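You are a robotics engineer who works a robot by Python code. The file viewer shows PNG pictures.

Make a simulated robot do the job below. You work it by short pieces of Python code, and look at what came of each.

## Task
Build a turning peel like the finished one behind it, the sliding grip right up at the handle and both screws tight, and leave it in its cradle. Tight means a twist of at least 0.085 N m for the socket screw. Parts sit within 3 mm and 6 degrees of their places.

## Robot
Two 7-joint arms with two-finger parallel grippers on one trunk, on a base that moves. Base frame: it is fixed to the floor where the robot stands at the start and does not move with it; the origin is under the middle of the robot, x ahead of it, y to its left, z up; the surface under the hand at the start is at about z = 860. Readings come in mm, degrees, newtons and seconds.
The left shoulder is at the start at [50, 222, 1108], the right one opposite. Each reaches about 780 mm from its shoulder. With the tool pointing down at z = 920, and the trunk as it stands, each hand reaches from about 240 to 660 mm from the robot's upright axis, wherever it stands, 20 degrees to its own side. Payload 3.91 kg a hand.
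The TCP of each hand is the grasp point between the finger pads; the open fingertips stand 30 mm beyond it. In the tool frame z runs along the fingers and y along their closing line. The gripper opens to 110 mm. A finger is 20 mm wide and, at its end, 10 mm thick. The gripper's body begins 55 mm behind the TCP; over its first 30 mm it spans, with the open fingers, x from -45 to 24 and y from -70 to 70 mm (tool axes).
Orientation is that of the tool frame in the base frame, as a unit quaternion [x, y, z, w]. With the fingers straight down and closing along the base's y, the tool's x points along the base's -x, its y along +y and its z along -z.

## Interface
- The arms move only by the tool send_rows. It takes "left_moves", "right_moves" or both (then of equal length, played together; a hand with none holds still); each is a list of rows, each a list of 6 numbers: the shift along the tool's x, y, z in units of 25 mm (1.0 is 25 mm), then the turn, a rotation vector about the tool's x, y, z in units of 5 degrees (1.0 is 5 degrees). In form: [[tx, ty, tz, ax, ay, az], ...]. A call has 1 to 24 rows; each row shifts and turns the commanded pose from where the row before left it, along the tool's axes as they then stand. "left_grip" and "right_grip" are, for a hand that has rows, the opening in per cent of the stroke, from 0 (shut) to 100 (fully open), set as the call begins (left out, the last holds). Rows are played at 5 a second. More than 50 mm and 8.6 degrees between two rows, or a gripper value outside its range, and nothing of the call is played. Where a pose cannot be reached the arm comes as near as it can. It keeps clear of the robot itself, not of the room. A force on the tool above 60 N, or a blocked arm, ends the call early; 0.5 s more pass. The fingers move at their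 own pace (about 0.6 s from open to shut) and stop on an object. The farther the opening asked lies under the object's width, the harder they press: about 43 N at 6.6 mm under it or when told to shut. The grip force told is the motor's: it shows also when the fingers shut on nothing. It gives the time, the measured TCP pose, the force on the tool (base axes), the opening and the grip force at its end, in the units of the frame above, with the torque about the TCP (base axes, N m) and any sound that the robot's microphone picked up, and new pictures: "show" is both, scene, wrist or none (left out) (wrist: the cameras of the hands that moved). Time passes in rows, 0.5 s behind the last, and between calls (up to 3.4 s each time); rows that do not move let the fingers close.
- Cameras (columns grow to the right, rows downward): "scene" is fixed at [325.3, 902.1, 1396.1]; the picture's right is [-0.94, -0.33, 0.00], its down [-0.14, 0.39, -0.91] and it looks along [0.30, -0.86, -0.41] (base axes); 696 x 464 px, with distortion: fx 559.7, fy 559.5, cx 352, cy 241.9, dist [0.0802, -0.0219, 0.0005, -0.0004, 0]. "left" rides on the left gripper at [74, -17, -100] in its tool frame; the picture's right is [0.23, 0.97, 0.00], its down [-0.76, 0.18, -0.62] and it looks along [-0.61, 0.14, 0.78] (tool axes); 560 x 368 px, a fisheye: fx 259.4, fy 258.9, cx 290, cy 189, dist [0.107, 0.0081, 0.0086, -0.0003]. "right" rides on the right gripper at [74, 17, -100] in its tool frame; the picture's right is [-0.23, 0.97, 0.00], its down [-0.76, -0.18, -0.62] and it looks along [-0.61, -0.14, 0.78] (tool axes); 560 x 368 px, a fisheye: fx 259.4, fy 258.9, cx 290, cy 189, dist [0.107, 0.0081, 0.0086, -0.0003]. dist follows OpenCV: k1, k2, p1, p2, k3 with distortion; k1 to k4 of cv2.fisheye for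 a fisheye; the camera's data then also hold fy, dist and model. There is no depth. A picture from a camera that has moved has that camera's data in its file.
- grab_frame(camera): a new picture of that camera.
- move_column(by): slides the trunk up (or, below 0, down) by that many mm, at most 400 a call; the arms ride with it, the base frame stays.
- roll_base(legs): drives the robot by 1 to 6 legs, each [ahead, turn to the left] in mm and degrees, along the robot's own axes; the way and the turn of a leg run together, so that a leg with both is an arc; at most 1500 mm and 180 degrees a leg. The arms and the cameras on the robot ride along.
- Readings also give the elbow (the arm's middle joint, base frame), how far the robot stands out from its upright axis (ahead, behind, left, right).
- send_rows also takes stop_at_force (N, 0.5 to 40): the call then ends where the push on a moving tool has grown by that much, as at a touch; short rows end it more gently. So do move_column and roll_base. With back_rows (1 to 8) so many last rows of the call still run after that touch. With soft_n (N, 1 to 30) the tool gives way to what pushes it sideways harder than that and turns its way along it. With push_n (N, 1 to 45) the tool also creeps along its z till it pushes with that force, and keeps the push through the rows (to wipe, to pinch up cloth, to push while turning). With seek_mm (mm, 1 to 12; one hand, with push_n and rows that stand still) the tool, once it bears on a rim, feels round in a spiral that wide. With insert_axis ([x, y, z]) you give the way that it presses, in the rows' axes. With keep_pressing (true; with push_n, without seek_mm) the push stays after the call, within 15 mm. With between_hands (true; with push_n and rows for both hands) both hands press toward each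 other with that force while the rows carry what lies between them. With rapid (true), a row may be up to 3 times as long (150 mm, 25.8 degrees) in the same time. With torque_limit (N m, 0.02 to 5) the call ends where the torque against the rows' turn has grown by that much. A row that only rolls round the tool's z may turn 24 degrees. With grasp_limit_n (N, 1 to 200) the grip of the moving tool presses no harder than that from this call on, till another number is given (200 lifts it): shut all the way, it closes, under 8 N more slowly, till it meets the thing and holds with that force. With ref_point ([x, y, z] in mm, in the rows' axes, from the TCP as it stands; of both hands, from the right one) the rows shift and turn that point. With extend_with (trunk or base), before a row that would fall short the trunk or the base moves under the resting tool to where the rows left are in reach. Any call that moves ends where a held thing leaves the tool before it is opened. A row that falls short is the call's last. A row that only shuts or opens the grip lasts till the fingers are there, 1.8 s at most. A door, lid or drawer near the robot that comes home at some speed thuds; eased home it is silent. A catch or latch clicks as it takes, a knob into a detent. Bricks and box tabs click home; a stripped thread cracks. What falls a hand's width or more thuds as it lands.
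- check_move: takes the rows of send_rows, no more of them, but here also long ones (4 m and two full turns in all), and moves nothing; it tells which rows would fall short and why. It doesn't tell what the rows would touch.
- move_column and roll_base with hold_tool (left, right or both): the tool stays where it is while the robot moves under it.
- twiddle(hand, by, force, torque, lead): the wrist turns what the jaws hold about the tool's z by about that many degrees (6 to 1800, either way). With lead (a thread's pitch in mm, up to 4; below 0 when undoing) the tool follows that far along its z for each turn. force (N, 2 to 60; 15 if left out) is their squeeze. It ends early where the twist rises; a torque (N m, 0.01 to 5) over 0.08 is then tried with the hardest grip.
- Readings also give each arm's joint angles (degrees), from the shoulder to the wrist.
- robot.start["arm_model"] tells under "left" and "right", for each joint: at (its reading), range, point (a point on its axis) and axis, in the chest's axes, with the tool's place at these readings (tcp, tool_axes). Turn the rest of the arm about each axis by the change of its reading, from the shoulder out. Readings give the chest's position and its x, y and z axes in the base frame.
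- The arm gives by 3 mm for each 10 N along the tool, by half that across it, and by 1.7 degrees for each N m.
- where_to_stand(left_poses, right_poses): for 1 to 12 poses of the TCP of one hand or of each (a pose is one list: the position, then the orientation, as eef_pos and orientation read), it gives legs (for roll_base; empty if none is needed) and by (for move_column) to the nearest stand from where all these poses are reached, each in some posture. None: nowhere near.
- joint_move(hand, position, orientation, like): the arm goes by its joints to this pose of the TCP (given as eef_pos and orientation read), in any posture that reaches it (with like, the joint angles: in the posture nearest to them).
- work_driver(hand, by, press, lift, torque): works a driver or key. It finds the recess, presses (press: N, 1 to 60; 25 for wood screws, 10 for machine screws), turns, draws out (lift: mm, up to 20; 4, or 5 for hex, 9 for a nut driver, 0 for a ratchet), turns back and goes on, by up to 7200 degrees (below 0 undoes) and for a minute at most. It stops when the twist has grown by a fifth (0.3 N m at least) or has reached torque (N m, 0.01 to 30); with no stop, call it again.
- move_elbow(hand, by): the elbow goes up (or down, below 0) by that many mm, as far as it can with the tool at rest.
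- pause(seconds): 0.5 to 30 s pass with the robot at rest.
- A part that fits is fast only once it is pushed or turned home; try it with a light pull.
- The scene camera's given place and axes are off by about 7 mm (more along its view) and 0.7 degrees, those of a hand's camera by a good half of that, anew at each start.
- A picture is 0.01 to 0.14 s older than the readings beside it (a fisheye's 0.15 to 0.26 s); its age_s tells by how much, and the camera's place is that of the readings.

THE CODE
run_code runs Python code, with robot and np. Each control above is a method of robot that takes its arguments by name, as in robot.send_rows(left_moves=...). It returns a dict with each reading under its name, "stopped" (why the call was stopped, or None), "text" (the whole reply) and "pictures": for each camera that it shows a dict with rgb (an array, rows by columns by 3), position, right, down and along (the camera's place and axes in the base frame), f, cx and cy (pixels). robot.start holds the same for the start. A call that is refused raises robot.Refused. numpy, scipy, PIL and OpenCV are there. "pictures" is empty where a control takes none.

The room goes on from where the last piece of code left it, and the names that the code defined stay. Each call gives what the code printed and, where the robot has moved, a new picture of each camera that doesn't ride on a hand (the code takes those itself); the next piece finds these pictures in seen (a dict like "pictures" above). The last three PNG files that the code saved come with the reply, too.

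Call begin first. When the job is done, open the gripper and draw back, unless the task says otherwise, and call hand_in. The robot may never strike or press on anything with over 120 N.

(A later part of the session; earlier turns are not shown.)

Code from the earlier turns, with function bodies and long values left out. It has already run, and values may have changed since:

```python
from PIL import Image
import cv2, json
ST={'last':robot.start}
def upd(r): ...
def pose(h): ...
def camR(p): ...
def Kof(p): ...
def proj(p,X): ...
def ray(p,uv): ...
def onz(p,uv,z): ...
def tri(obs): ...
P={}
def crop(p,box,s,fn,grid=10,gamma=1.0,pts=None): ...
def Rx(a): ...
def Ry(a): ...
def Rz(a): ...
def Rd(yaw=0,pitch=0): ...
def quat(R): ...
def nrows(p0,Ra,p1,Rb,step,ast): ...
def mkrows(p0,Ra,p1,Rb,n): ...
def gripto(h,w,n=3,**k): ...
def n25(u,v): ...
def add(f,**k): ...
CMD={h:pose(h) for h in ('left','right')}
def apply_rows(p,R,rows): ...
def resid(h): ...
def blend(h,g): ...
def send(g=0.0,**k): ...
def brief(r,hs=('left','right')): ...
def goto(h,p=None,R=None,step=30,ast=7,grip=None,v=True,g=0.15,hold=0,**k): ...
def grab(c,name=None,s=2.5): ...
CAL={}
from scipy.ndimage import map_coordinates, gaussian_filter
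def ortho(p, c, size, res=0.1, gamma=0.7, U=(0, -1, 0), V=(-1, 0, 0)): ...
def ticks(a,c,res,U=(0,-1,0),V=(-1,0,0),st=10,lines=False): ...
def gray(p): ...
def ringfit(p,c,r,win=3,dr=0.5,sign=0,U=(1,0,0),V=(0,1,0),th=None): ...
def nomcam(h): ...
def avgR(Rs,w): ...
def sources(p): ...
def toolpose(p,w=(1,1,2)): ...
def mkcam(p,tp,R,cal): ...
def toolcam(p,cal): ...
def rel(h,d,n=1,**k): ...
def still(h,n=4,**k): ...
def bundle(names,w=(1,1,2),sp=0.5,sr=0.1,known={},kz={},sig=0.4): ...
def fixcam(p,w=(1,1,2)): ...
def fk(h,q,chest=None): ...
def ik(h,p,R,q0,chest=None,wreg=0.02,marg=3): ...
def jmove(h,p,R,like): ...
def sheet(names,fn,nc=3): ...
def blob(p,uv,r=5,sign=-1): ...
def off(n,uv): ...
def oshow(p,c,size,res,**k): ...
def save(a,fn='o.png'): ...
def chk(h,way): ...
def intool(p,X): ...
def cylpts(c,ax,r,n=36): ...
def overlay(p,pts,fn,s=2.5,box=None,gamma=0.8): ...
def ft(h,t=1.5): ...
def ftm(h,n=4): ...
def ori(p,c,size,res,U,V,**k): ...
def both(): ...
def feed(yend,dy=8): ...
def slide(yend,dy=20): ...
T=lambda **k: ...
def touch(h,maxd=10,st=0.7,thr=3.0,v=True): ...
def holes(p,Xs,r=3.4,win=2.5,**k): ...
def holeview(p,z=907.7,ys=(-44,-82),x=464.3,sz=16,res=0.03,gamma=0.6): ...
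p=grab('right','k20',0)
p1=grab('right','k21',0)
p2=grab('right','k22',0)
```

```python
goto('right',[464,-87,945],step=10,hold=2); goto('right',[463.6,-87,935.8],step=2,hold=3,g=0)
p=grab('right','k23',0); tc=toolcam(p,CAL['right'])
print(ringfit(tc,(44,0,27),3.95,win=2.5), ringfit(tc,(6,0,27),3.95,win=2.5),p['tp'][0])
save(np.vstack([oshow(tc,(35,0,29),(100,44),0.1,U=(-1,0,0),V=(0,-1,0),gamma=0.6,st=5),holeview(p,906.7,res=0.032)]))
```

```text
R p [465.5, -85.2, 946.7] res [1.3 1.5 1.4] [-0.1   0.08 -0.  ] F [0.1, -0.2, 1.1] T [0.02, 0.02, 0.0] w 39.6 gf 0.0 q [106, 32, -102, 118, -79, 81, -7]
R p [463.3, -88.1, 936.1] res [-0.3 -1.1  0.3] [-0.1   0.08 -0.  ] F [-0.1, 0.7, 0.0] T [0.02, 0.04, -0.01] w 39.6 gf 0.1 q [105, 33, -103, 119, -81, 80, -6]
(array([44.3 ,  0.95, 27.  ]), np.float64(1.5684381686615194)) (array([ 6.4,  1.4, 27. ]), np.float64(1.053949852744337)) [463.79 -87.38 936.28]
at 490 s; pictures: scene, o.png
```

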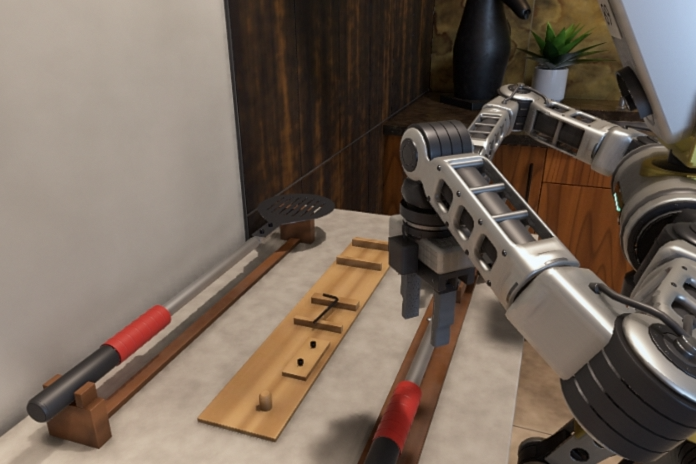

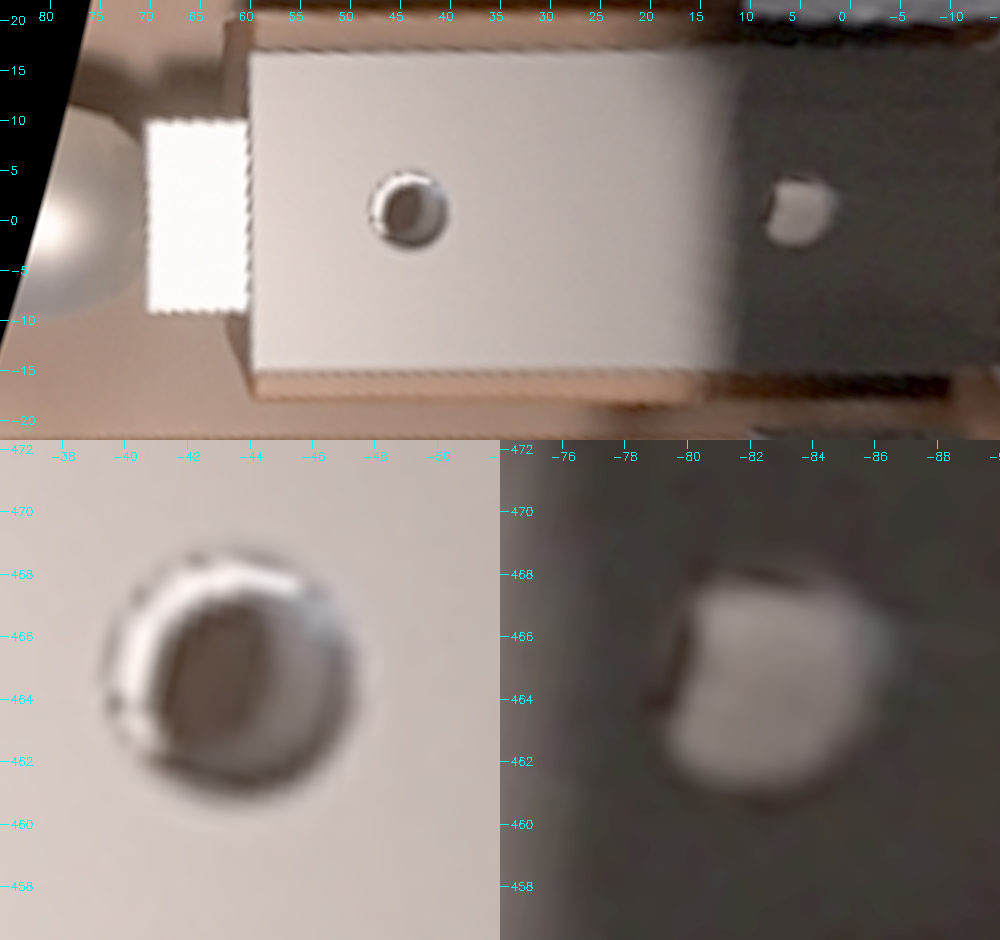

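```python
goto('right',CMD['right'][0]+[0.6,0,0],hold=4,g=0)
gripto('right',34.5,3); gripto('right',0,5)
p=grab('right','k24',0); a=holeview(p,906.7)
goto('right',CMD['right'][0]+[0,-0.7,0],hold=4,g=0)
p=grab('right','k25',0); save(np.vstack([a,holeview(p,906.7)]))
```

```text
R p [464.3, -86.5, 935.9] res [0.1 0.5 0.1] [-0.1   0.08 -0.  ] F [-0.2, 0.9, -0.6] T [0.0, 0.02, 0.03] w 39.6 gf 0.1 q [105, 33, -103, 118, -81, 80, -7]
R p [464.4, -88.1, 937.7] res [ 0.2 -1.1  1.9] [-0.1   0.08 -0.  ] F [1.1, 0.6, 0.2] T [0.0, -0.01, -0.02] w 34.7 gf 0.2 q [105, 33, -103, 118, -81, 80, -7]
R p [464.6, -88.1, 937.4] res [ 0.4 -1.1  1.6] [-0.1   0.08 -0.  ] F [-0.3, 0.3, 0.2] T [-0.02, 0.0, -0.04] w 31.6 gf 43.3 q [105, 33, -103, 118, -81, 80, -6]
R p [464.8, -88.5, 937.4] res [ 0.6 -0.8  1.6] [ 0.06 -0.08 -0.  ] F [-0.5, 0.8, 3.2] T [0.02, -0.01, 0.02] w 31.6 gf 43.6 q [105, 33, -103, 118, -81, 80, -7]
at 495 s; pictures: scene, o.png
```

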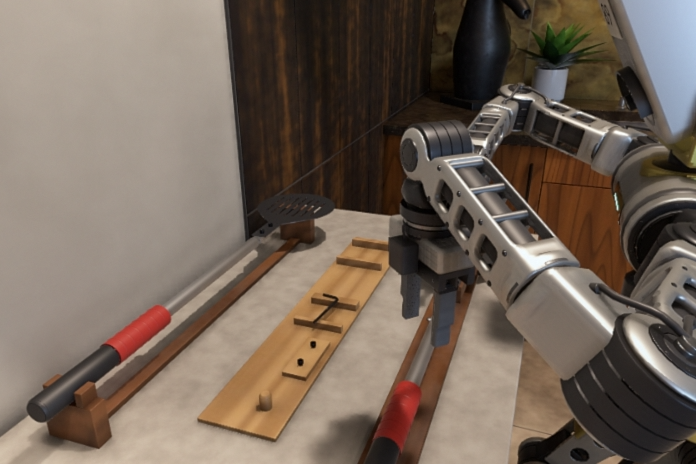

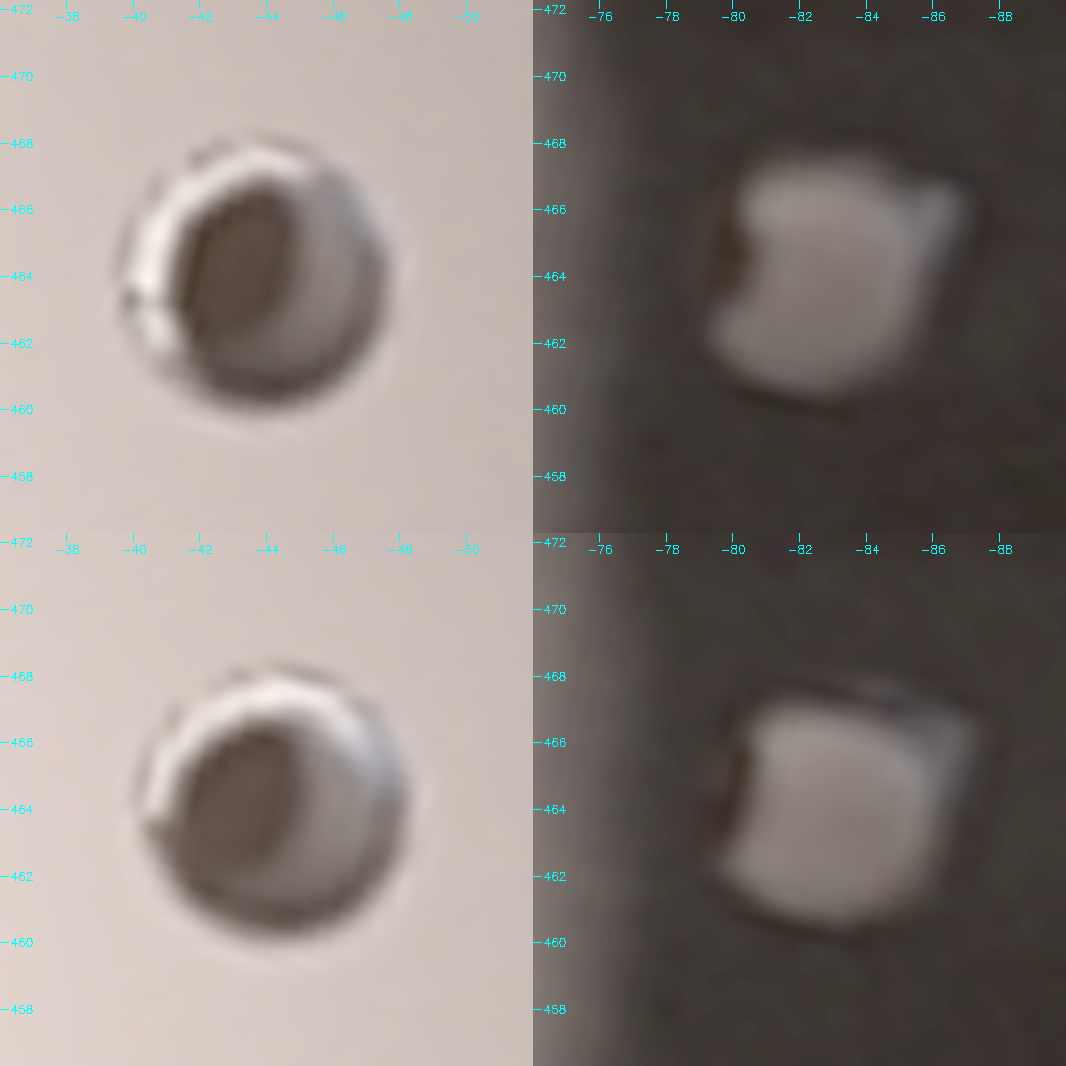

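```python
goto('right',CMD['right'][0]+[-0.6,0,0.4],hold=4,g=0)
p=grab('right','k26',0); save(holeview(p,906.7))
```

```text
R p [463.6, -87.1, 937.9] res [-0.   0.6  1.7] [-0.1   0.08  0.16] F [0.8, -0.6, 0.3] T [0.02, -0.03, 0.03] w 31.6 gf 43.1 q [105, 33, -103, 119, -81, 80, -7]
at 496 s; pictures: scene, o.png
```

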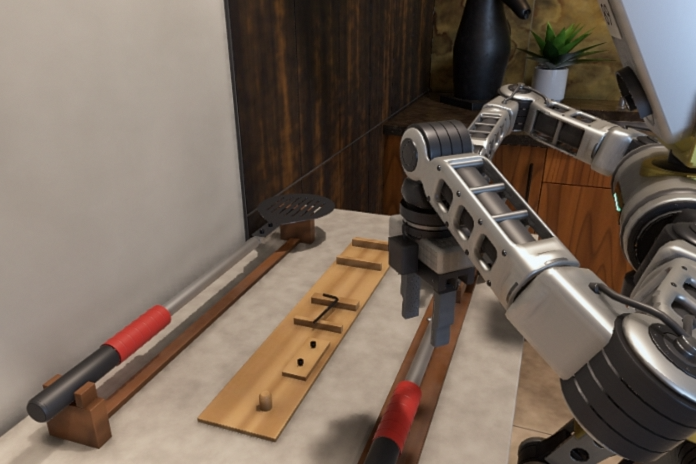

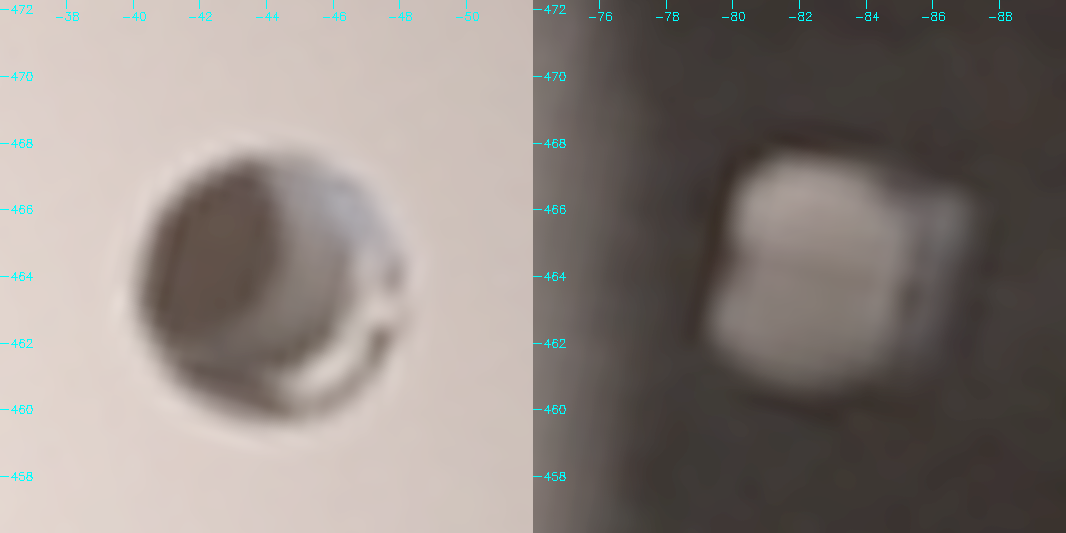

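```python
gripto('right',40,4)
goto('right',CMD['right'][0]+[0,0,20],step=4,g=0.1)
goto('right',[448,-114,950],hold=3,step=10); p1=grab('right','k27',0)
goto('right',[448,-152,950],hold=3,step=10); p2=grab('right','k28',0)
save(np.hstack([holeview(p1,908,ys=(-44,)),holeview(p2,908,ys=(-82,))]))
goto('right',[470,-100,1000],Rd(-60))
for n in ('d6','d7','r11'): pass
save(np.vstack([oshow(P[n],(647,225,880),(100,30),0.08,st=5,gamma=0.45) for n in ('d6','d7','r11')]),'a.png')
```

```text
R p [463.6, -87.1, 937.9] res [-0.   0.6  1.7] [-0.1   0.08  0.16] F [0.7, -0.1, 0.1] T [0.02, -0.01, -0.04] w 39.8 gf 0.1 q [105, 33, -103, 119, -81, 80, -7]
R p [463.8, -88.4, 957.3] res [ 0.2 -0.6  1. ] [ 0.05 -0.08  0.14] F [0.7, -0.2, -0.4] T [0.02, -0.03, 0.01] w 39.8 gf 0.1 q [107, 33, -101, 118, -78, 82, -7]
R p [448.2, -114.2, 950.5] res [ 0.2 -0.2  0.4] [-0.09  0.07  0.12] F [0.0, 0.2, 1.3] T [-0.01, 0.01, -0.01] w 39.8 gf 0.1 q [107, 39, -102, 124, -80, 82, -7]
R p [448.5, -151.6, 950.5] res [0.4 0.3 0.4] [-0.01 -0.01  0.1 ] F [0.0, 0.2, 0.1] T [0.0, 0.02, 0.02] w 39.8 gf 0.0 q [108, 47, -104, 127, -80, 82, -13]
R p [470.5, -100.2, 999.1] res [ 0.4 -0.2 -0.8] [-0.13 -0.04 -0.09] F [-0.3, -0.9, -0.7] T [-0.01, -0.02, 0.02] w 39.8 gf 0.1 q [109, 36, -96, 116, -73, 88, -40]
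at 503 s; pictures: scene, o.png, a.png
```

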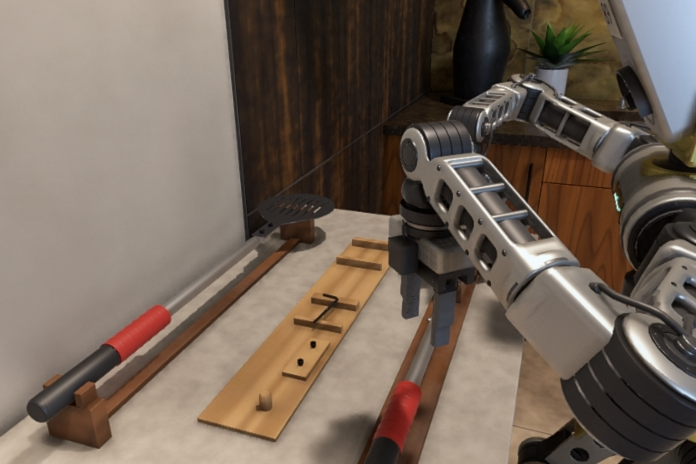

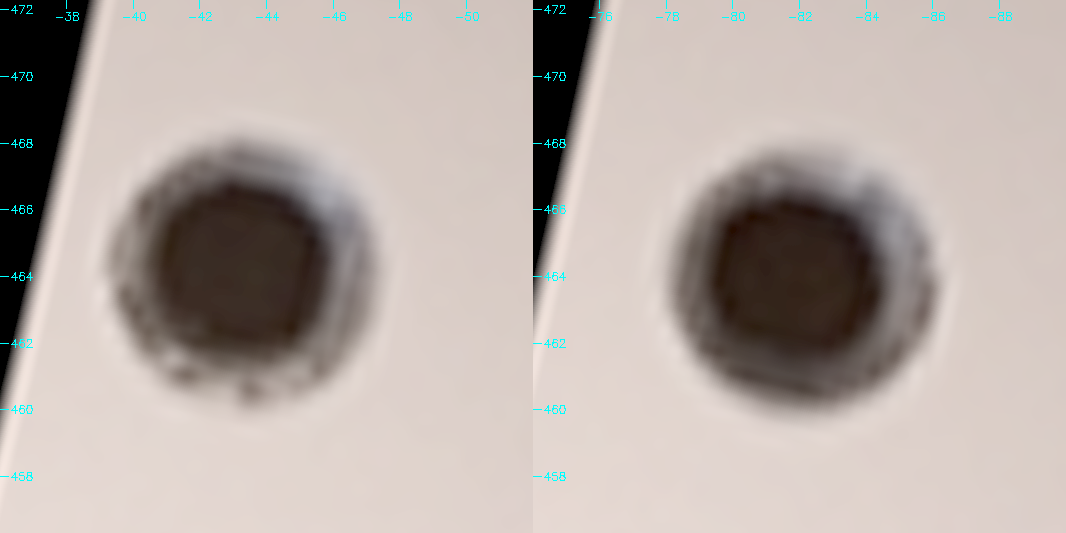

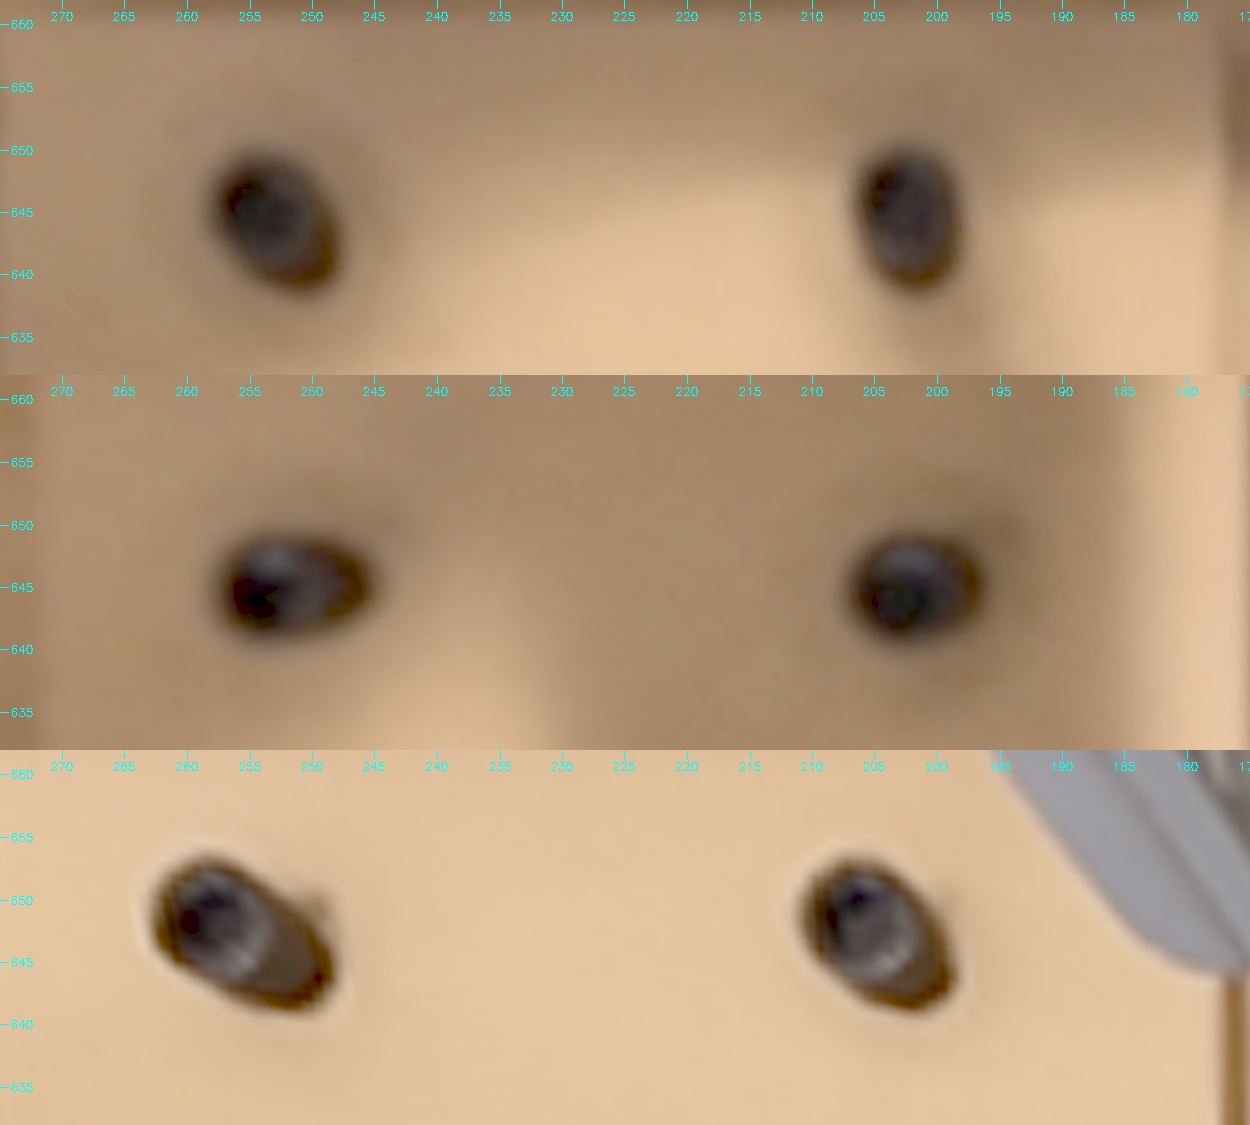

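```python
goto('right',[470,-230,1040],Rd(-60))
goto('left',[620,215,1000],Rd(20),grip=45)
for i,(p,R) in enumerate([([635,205,935],Rd(0,12)),([645,202,930],Rd(60)),([645,195,935],Rd(90,12)),([645,202,930],Rd(135)),([650,215,930],Rd(180))]):
    goto('left',p,R,hold=3,g=0.2); grab('left','m%d'%i,0)
def darkblob(p,X,r=14):
    u,v=proj(p,X)[0]; G=p['rgb'][...,0].astype(float)
    yy,xx=np.mgrid[int(v)-r-4:int(v)+r+5,int(u)-r-4:int(u)+r+5]; g=G[yy,xx]; d=np.hypot(xx-u,yy-v)
    bg=np.median(g[(d>r)&(d<r+3)]); w=np.clip((bg-g)/bg,0.35,0.65)-0.35; w*=d<=r
    return np.array([(w*xx).sum(),(w*yy).sum()])/w.sum(), w.sum()/0.3
for S in ((645.3,202,879),(645.3,252,879)):
    o=[(P['m%d'%i],darkblob(P['m%d'%i],S)[0]) for i in range(5)]; print(tri(o))
save(np.vstack([np.hstack([oshow(P['m%d'%i],(645.3,y,882),(26,26),0.1,st=5,gamma=0.45) for i in range(5)]) for y in (202,252)]))
sheet(['m0','m2','m4'],'a.png')
```

```text
R p [470.1, -230.5, 1040.0] res [ 0.1 -0.4 -0. ] [-0.08  0.05 -0.22] F [0.3, 0.5, -1.0] T [-0.01, -0.02, 0.0] w 39.8 gf 0.0 q [116, 59, -96, 119, -70, 98, -60]
L p [619.1, 216.4, 1002.1] res [-0.8  1.2  1.8] [ 0.27  0.15 -0.07] F [-0.5, 0.6, -0.8] T [-0.03, 0.01, -0.02] w 49.2 gf 0.1 q [96, 40, -85, 83, -86, 100, -116]
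L p [636.8, 204.2, 936.1] res [ 1.4 -0.6  0.9] [-0.16 -0.05 -0.2 ] F [0.0, 0.5, 0.1] T [-0.03, 0.02, 0.0] w 49.2 gf 0.0 q [89, 43, -87, 92, -99, 84, -131]
L p [645.3, 200.8, 930.3] res [ 0.2 -1.   0.2] [0.11 0.17 0.13] F [-0.4, 0.8, 0.2] T [-0.01, 0.02, 0.0] w 49.2 gf 0.1 q [88, 35, -86, 76, -92, 93, -79]
L p [645.0, 195.8, 935.2] res [-0.   0.6  0.2] [ 0.14  0.03 -0.26] F [-0.8, -0.6, 0.8] T [0.01, 0.02, 0.02] w 49.2 gf 0.1 q [90, 29, -90, 75, -98, 99, -45]
L p [643.7, 200.7, 930.0] res [-1. -1.  0.] [-0.13  0.15 -0.23] F [-0.1, -0.6, 0.1] T [-0.02, 0.03, 0.02] w 49.2 gf 0.1 q [86, 35, -83, 77, -94, 94, -4]
L p [649.7, 214.8, 929.3] res [-0.2 -0.2 -0.6] [ 0.18  0.   -0.09] F [0.3, 0.3, 0.5] T [-0.01, -0.01, 0.04] w 49.2 gf 0.1 q [86, 36, -82, 75, -95, 94, 39]
(array([645.52, 203.03, 880.08]), [[1.5, 0.3], [0.3, -1.0], [-0.0, -0.1], [-1.1, 0.3], [1.8, 0.4]])
code62:10: RuntimeWarning: invalid value encountered in divide
  return np.array([(w*xx).sum(),(w*yy).sum()])/w.sum(), w.sum()/0.3
(array([nan, nan, nan]), [[nan, nan], [nan, nan], [nan, nan], [nan, nan], [nan, nan]])
at 516 s; pictures: scene, o.png, a.png
```

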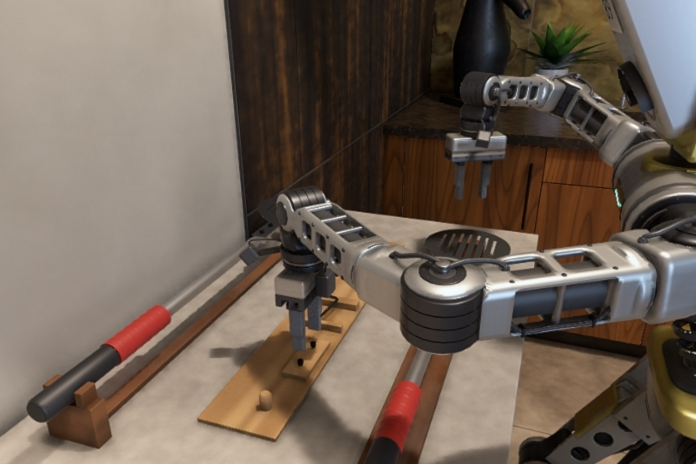

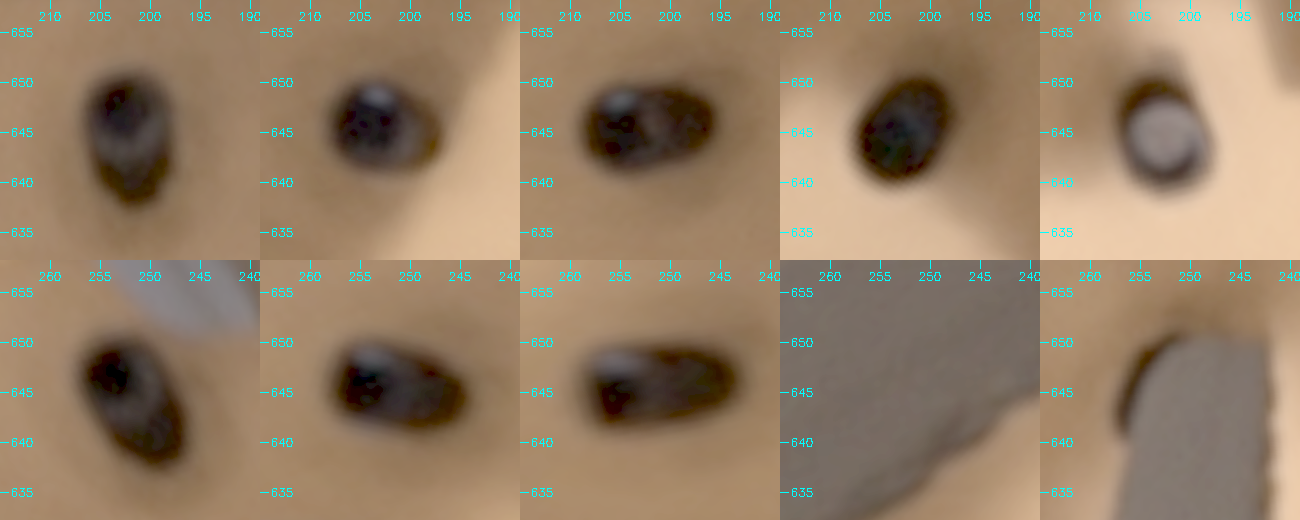

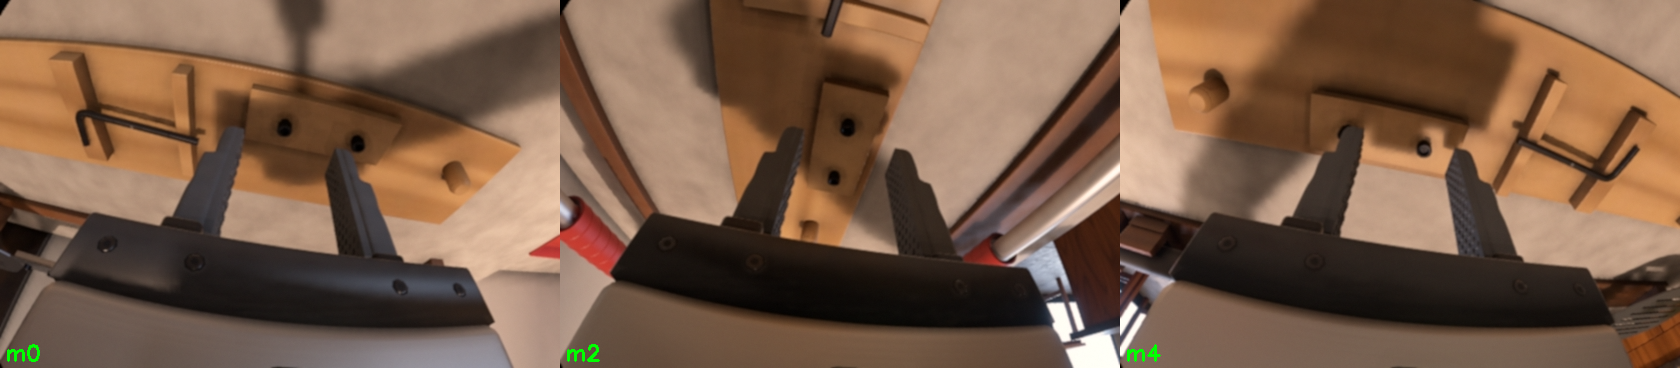

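```python
S1=np.array([645.4,202.7,883.5]); S2=np.array([645.4,252.7,883.5])
goto('left',[S1[0],S1[1],935],Rd(90),grip=0,hold=3,g=0.2); goto('left',[S1[0],S1[1],918],step=4,hold=3,g=0.1)
zs=touch('left',st=0.6,thr=2.5)
goto('left',CMD['left'][0]+[0,0,6],step=2,g=0); gripto('left',20,4)
p=grab('left','m5',0); crop(p,(230,90,350,190),10,'a.png',gamma=0.5)
```

```text
L p [643.5, 201.9, 935.4] res [-1.5 -0.6  0.3] [ 0.13  0.13 -0.13] F [-0.4, 0.3, 0.6] T [0.02, -0.02, -0.02] w 0.0 gf 30.5 q [87, 35, -83, 76, -94, 95, -49]
L p [646.3, 200.6, 918.0] res [ 0.8 -1.9 -0. ] [ 0.12  0.12 -0.12] F [1.7, -0.4, 0.3] T [0.0, -0.01, -0.01] w 0.0 gf 30.8 q [85, 35, -84, 76, -95, 93, -49]
[(np.float64(916.2), 915.5, np.float64(0.0)), (np.float64(915.6), 916.6, np.float64(1.2)), (np.float64(915.0), 916.5, np.float64(0.4)), (np.float64(914.4), 916.1, np.float64(2.1)), (np.float64(913.8), 916.1, np.float64(1.6)), (np.float64(913.2), 914.6, np.float64(4.8))] contact at cmd z 914.71
L p [645.3, 203.5, 918.2] res [-0.2  1.  -1. ] [ 0.12  0.12 -0.12] F [-0.5, 0.1, 0.1] T [0.01, 0.02, 0.05] w 0.0 gf 30.6 q [85, 35, -84, 76, -95, 93, -49]
L p [645.4, 203.6, 918.3] res [-0.1  1.1 -0.9] [ 0.12  0.12 -0.12] F [0.1, 0.3, 1.1] T [0.04, -0.05, -0.03] w 20.1 gf 0.1 q [85, 35, -84, 76, -95, 93, -49]
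at 535 s; pictures: scene, a.png
```

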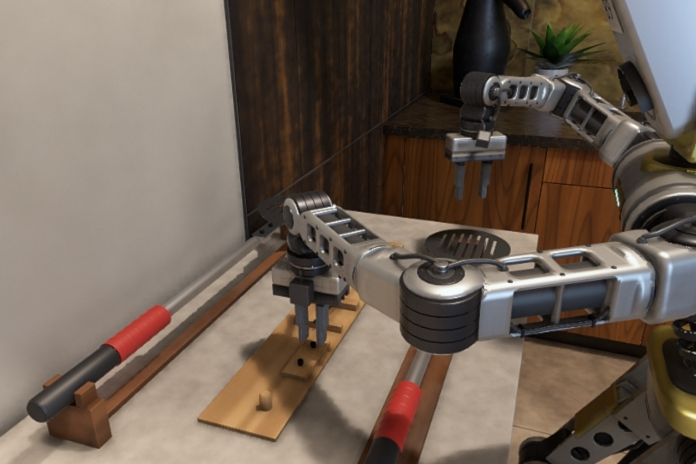

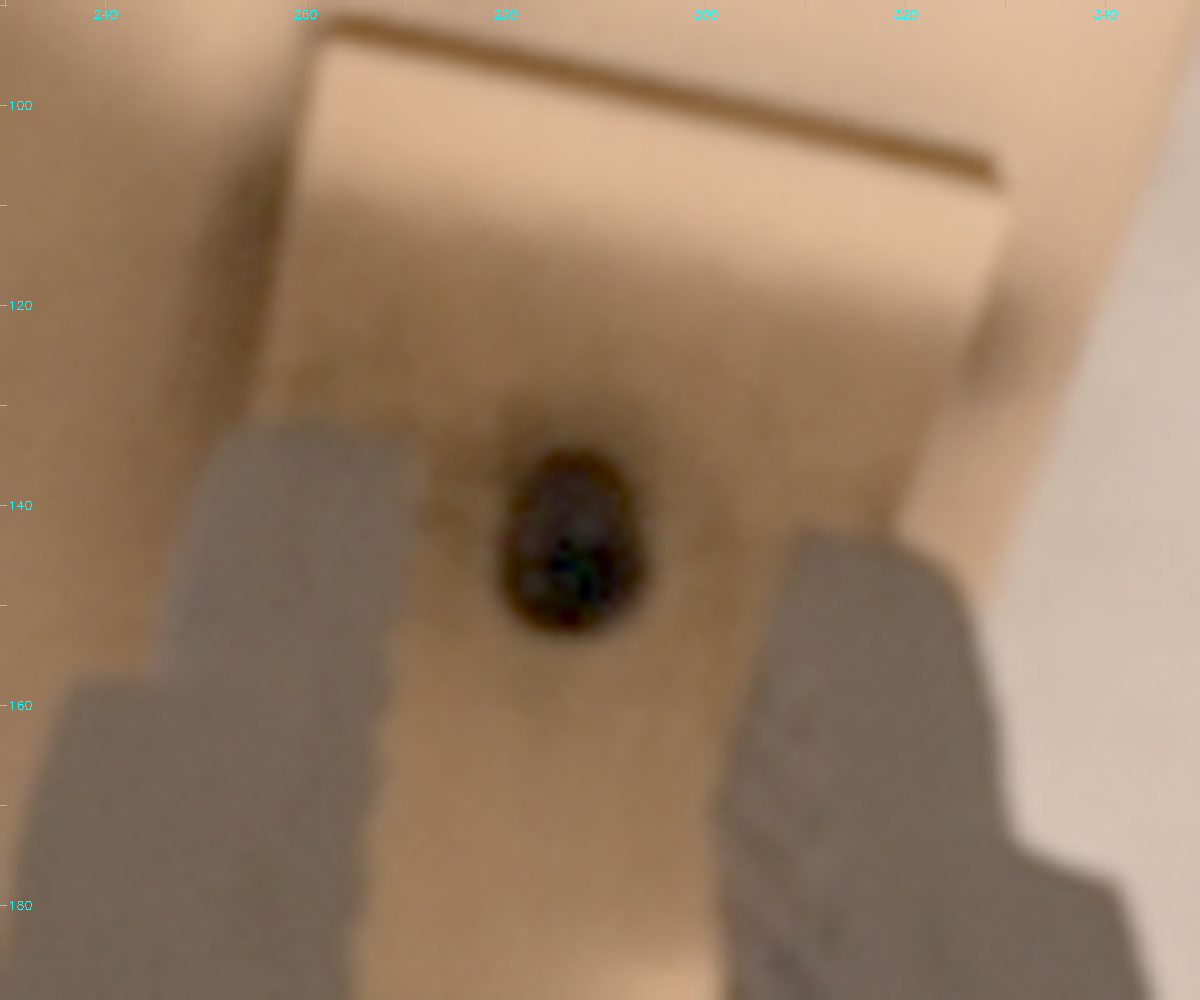

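```python
def screwmask(tc,c,L,box,ax=(0,0,1),ss=6,blur=1.0,rh=4.25,hh=5,rs=2.5):
    x0,y0,x1,y1=box; m=np.zeros(((y1-y0)*ss,(x1-x0)*ss),np.uint8); c=np.array(c,float); ax=np.array(ax,float)
    for r,a,b in ((rh,0,hh),(rs,hh,L)):
        q=proj(tc,np.vstack([cylpts(c+ax*a,ax,r,24),cylpts(c+ax*b,ax,r,24)]))
        q=((q-[x0,y0]+.5)*ss-.5)*16; cv2.fillConvexPoly(m,cv2.convexHull(q.astype(np.int32)),255,cv2.LINE_AA,4)
    return gaussian_filter(cv2.resize(m.astype(np.float32)/255,(x1-x0,y1-y0),interpolation=cv2.INTER_AREA),blur)
def screwfit(tc,c,L,ax=(0,0,1),win=2.5,rad=13):
    c=np.array(c,float); u,v=proj(tc,c+np.array(ax)*4)[0]; box=(int(u)-rad,int(v)-rad-3,int(u)+rad,int(v)+rad+3)
    G=tc['rgb'][box[1]:box[3],box[0]:box[2],0].astype(float); bg=np.median(G); D=np.clip((bg-G)/bg/0.6,0,1)
    for w,st in ((win,0.5),(0.4,0.1)):
        best=None
        for dx in np.arange(-w,w+.01,st):
            for dy in np.arange(-w,w+.01,st):
                e=((screwmask(tc,c+[dx,dy,0],L,box,ax)-D)**2).sum()
                if best is None or e<best[0]: best=(e,c+[dx,dy,0])
        c=best[1]
    return c,best[0]
tc=toolcam(P['m5'],CAL['left']); print(screwfit(tc,(0,0,34.3),12.8), P['m5']['tp'][0])
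for n in ('m0','m1','m2','m3','m4'): print(n,screwfit(P[n],(645.4,202.7,884.8),12.8,ax=(0,0,-1)))
goto('left',CMD['left'][0]*[1,1,0]+[0,0,907],step=3,hold=3,g=0)
p=grab('left','m6',0); tc=toolcam(p,CAL['left']); c,e=screwfit(tc,(0,0,22.2),12.8); print(c,e)
overlay(tc,np.vstack([cylpts(c,(0,0,1),4.25,16),cylpts(c+[0,0,12.8],(0,0,1),2.5,12)]),'a.png',10,(230,110,350,200),0.5);
```

```text
(array([ 0.9, -0.1, 34.3]), np.float64(11.972368277935287)) [645.2  202.75 919.21]
m0 (array([644.8, 202. , 884.8]), np.float64(13.425399042965186))
m1 (array([645.7, 203.1, 884.8]), np.float64(14.418282183482443))
m2 (array([645.6, 202.5, 884.8]), np.float64(16.835465824791623))
m3 (array([645.8, 202. , 884.8]), np.float64(16.935591473998702))
m4 (array([645.3, 203.4, 884.8]), np.float64(25.972214428702344))
L p [644.7, 201.2, 906.0] res [-0.8 -1.3 -1. ] [ 0.12  0.12 -0.12] F [0.0, 0.8, 0.4] T [0.0, -0.03, -0.01] w 20.1 gf 0.6 q [84, 35, -84, 76, -95, 92, -49]
[-0.8  0.2 22.2] 13.564967634089463
at 537 s; pictures: scene, a.png
```

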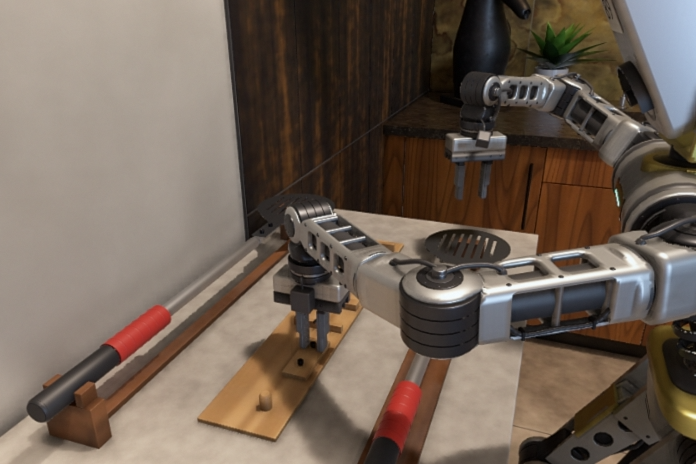

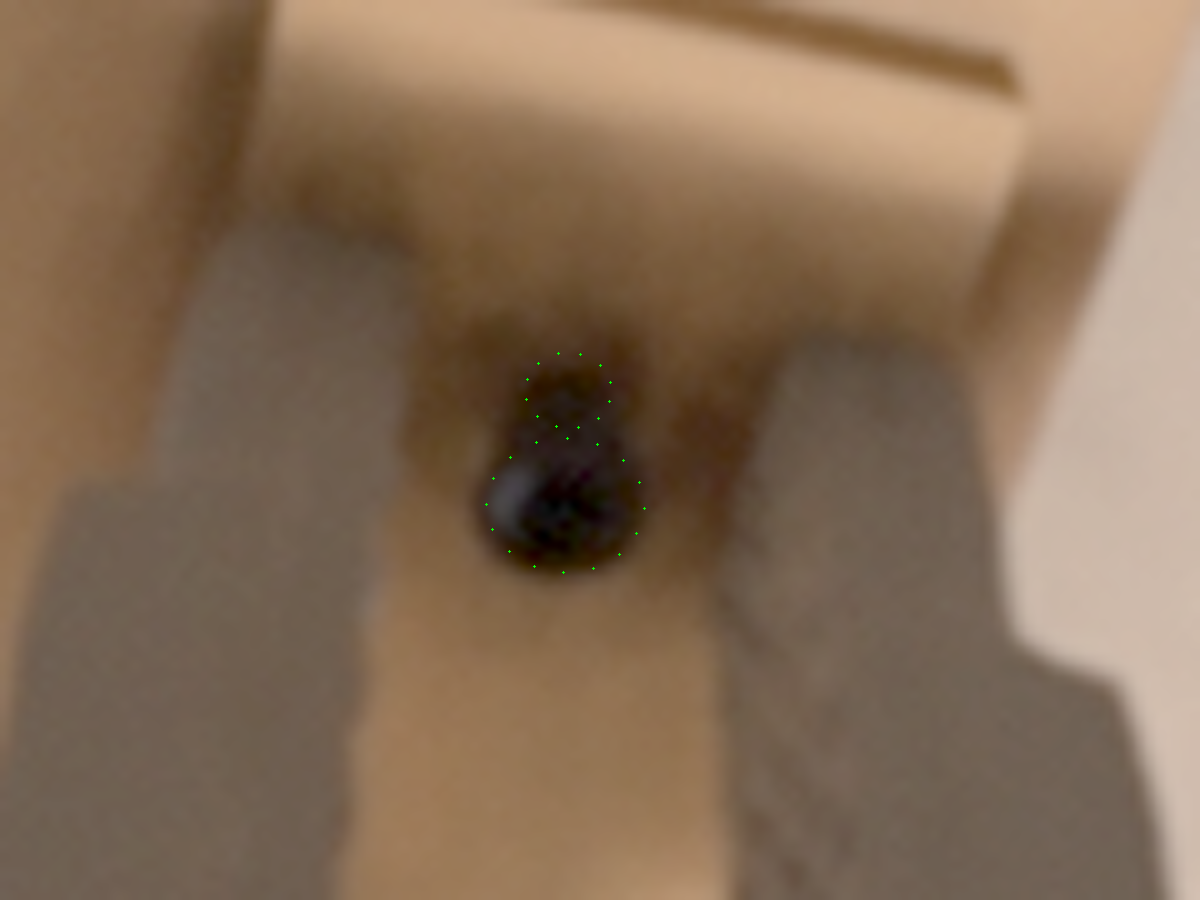

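```python
goto('left',CMD['left'][0]+[0,0.4,0],hold=3,g=0)
bL=ftm('left',3)
gripto('left',12,3); gripto('left',0,5); print(ftm('left',3)-bL)
p=grab('left','m7',0); crop(p,(250,110,330,200),8,'a.png',gamma=0.5)
for i in range(4):
    r=goto('left',CMD['left'][0]+[0,0,4],step=1.5,hold=2,g=0)
goto('left',CMD['left'][0]+[0,0,40],step=8,hold=2,g=0.1)
p=grab('left','m8',0); crop(p,(250,110,330,200),8,'b.png',gamma=0.5)
save(np.hstack([np.array(Image.open(f)) for f in ('a.png','b.png')]),'a.png')
```

```text
L p [644.7, 201.2, 906.0] res [-0.8 -1.7 -1. ] [ 0.12  0.12 -0.12] F [0.3, 0.8, 0.2] T [0.0, -0.01, 0.0] w 20.1 gf 0.0 q [84, 35, -84, 76, -95, 92, -49]
L p [644.7, 201.1, 906.0] res [-0.8 -1.8 -1. ] [ 0.12  0.12 -0.12] F [0.0, -0.5, -0.2] T [-0.05, 0.0, -0.02] w 12.1 gf 0.1 q [84, 35, -84, 76, -95, 92, -49]
L p [644.7, 201.1, 906.0] res [-0.8 -1.8 -1. ] [ 0.12  0.12 -0.12] F [0.1, -0.7, 0.0] T [0.01, 0.03, 0.04] w 8.8 gf 42.6 q [84, 35, -84, 76, -95, 92, -49]
[-1.2   0.03 -0.87  0.    0.02 -0.01]
L p [644.9, 200.3, 910.4] res [-0.6 -2.6 -0.6] [ 0.12  0.12 -0.12] F [0.8, -0.3, -0.3] T [0.03, 0.0, -0.01] w 8.8 gf 42.9 q [84, 35, -84, 76, -95, 92, -49]
L p [645.3, 201.6, 915.2] res [-0.2 -1.3  0.2] [ 0.12  0.12 -0.12] F [0.3, 0.2, -0.3] T [0.02, 0.0, 0.02] w 8.8 gf 42.4 q [85, 35, -84, 76, -95, 92, -49]
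L p [644.7, 202.1, 919.6] res [-0.8 -0.8  0.6] [ 0.12  0.12 -0.12] F [-0.7, 0.0, 0.6] T [0.0, 0.01, -0.01] w 8.8 gf 43.5 q [85, 35, -84, 76, -95, 93, -49]
L p [644.9, 202.5, 922.7] res [-0.6 -0.4 -0.3] [ 0.12  0.12 -0.12] F [-0.1, -0.2, -0.2] T [-0.03, 0.03, -0.01] w 8.8 gf 42.5 q [86, 35, -83, 76, -94, 93, -49]
L p [645.8, 201.6, 961.5] res [ 0.3 -1.2 -1.4] [ 0.11  0.11 -0.11] F [-0.3, -0.1, -0.2] T [-0.02, -0.03, -0.01] w 8.8 gf 43.3 q [90, 34, -82, 76, -92, 98, -49]
at 549 s; pictures: scene, b.png, a.png
```

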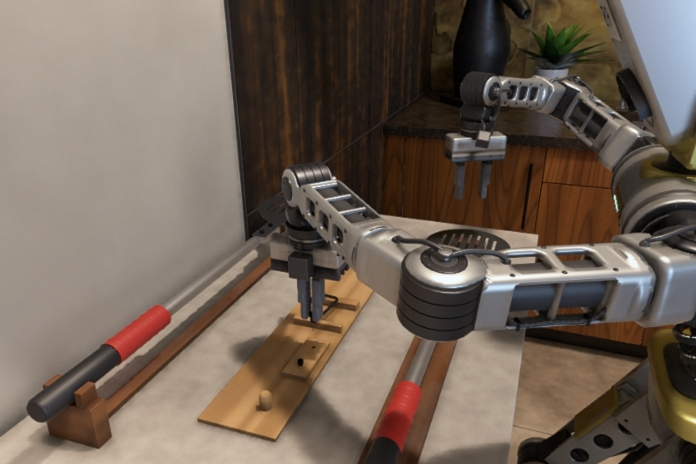

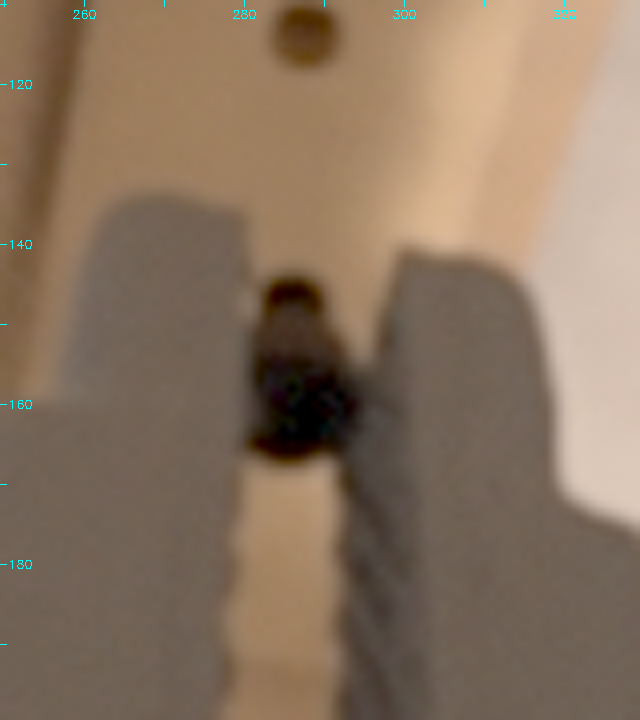

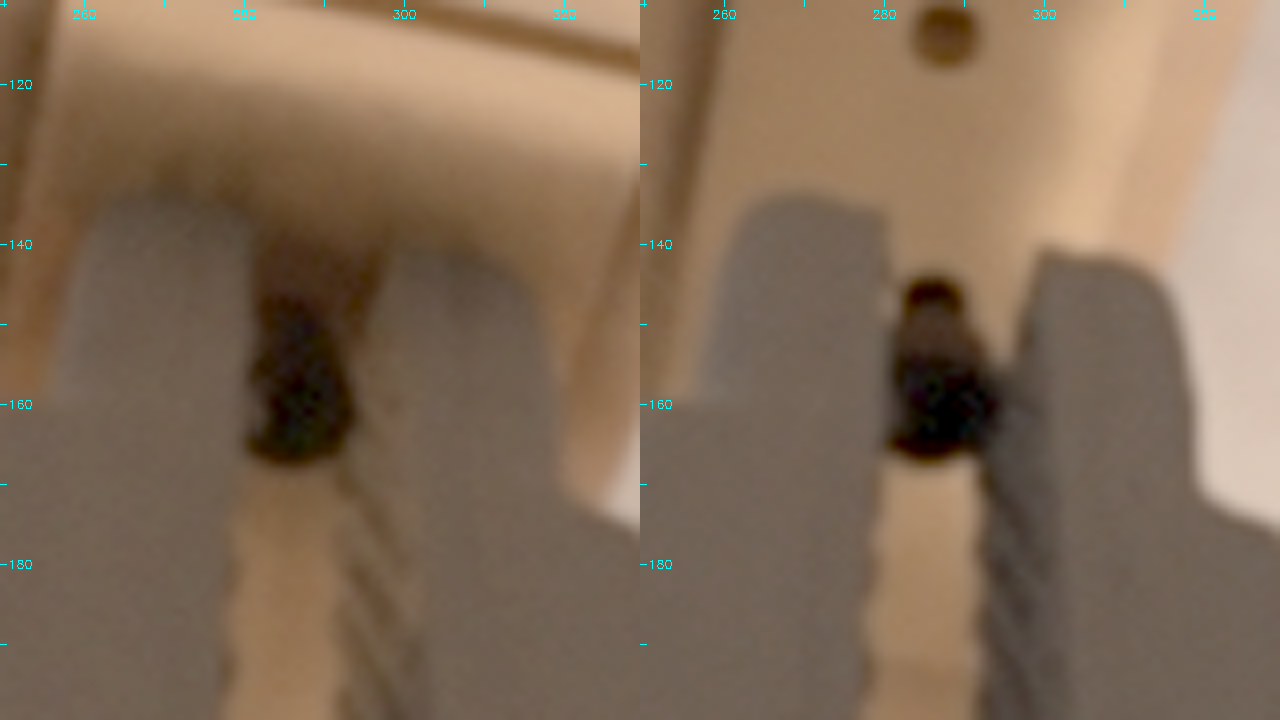

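```python
q0=ST['last']['right_joint angles']
for yaw in (50,70,90):
  for pt in (35,45):
    R=Rd(yaw,pt); d=np.array([np.cos(np.radians(yaw)),np.sin(np.radians(yaw)),0]); p=np.array([464,-62,955])-d*125
    for q7 in (-150,150):
        q,e=ik('right',p,R,list(q0[:6])+[q7]); print(yaw,pt,p.round(0),q.round(0),round(e,1),fk('right',q)[2][3].round(0))
```

```text
50 35 [ 384. -158.  955.] [  82.   76.  -77.  141.  -83.   64. -169.] 53.4 [ 252. -506. 1098.]
50 35 [ 384. -158.  955.] [ 141.   81. -144.  141.  -72.   47.  169.] 59.5 [ 210. -514. 1143.]
50 45 [ 384. -158.  955.] [  36.   69.  -31.  141.  -90.   71. -169.] 65.9 [ 243. -497. 1024.]
50 45 [ 384. -158.  955.] [ 137.   84. -144.  141.  -75.   41.  169.] 61.3 [ 199. -518. 1126.]
70 35 [ 421. -179.  955.] [  96.   71.  -92.  141.  -90.   64. -169.] 45.6 [ 274. -498. 1119.]
70 35 [ 421. -179.  955.] [ 104.   83. -104.  141.  -80.   55.  165.] 1.3 [ 215. -515. 1116.]
70 45 [ 421. -179.  955.] [ 135.   67. -144.  141.  -96.   32. -169.] 57.2 [ 261. -492. 1185.]
70 45 [ 421. -179.  955.] [ 103.   89. -108.  141.  -75.   45.  153.] 1.4 [ 183. -520. 1107.]
90 35 [ 464. -187.  955.] [ 136.   57. -144.  141. -105.   35. -169.] 84.8 [ 291. -465. 1221.]
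90 35 [ 464. -187.  955.] [ 98.  74. -99. 124. -64.  62. 133.] 0.0 [ 262. -502. 1120.]
90 45 [ 464. -187.  955.] [ 131.   64. -144.  141. -111.   27. -169.] 91.3 [ 276. -485. 1188.]
90 45 [ 464. -187.  955.] [  95.   77. -100.  122.  -54.   57.  122.] 0.0 [ 245. -508. 1112.]
at 549 s; pictures: none, as the robot has not moved
```

```python
goto('right',[464,-230,1040],Rd(-160),grip=100); goto('right',[464,-220,1030],Rd(-270)); goto('right',[464,-205,1010],Rd(90,45)); goto('right',[464,-205,962],Rd(90,45),hold=3,step=10,g=0.3)
HB=np.array([464.1,-43.5,908.8]); HA=np.array([464.0,-81.7,908.8])
goto('left',[HB[0],HB[1],975],Rd(0),hold=2,step=20); goto('left',[HB[0],HB[1],958],Rd(0),hold=3,step=4,g=0.2)
pr=grab('right','o0'); pl=grab('left','m9',0); crop(pl,(240,90,340,190),9,'a.png',gamma=0.6)
```

```text
R p [463.4, -231.2, 1041.4] res [-0.5 -1.   1.2] [ 0.17  0.13 -0.07] F [0.4, -0.9, 0.2] T [0.01, 0.02, 0.02] w 109.5 gf 0.1 q [122, 59, -102, 120, -68, 96, 40]
R p [464.7, -219.9, 1029.5] res [ 0.6  0.1 -0.4] [-0.14  0.   -0.07] F [-0.1, -1.0, -0.2] T [0.0, -0.01, 0.01] w 109.5 gf 0.0 q [130, 56, -113, 120, -66, 89, 150]
R p [464.3, -204.9, 1011.5] res [0.3 0.1 1.3] [-0.02 -0.09  0.04] F [0.2, -0.7, -0.6] T [-0.02, -0.01, 0.01] w 109.5 gf 0.1 q [114, 78, -109, 120, -47, 64, 122]
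R p [464.4, -204.2, 964.1] res [0.3 0.6 1.5] [-0.15 -0.1   0.08] F [-0.1, 0.4, -0.5] T [-0.01, -0.03, -0.02] w 109.5 gf 0.1 q [109, 79, -114, 120, -50, 58, 117]
L p [463.3, -43.9, 975.6] res [-0.7 -0.3  0.5] [-0.19 -0.1   0.1 ] F [-0.5, 0.3, 0.3] T [0.03, -0.01, -0.01] w 8.8 gf 42.8 q [91, 8, -80, 100, -87, 99, -87]
L p [464.3, -43.8, 958.7] res [ 0.2 -0.2  0.6] [-0.18 -0.09  0.18] F [-0.5, 0.0, 0.3] T [0.01, 0.02, 0.0] w 8.8 gf 43.4 q [89, 8, -82, 100, -89, 98, -87]
at 565 s; pictures: scene, o0.png, a.png
```

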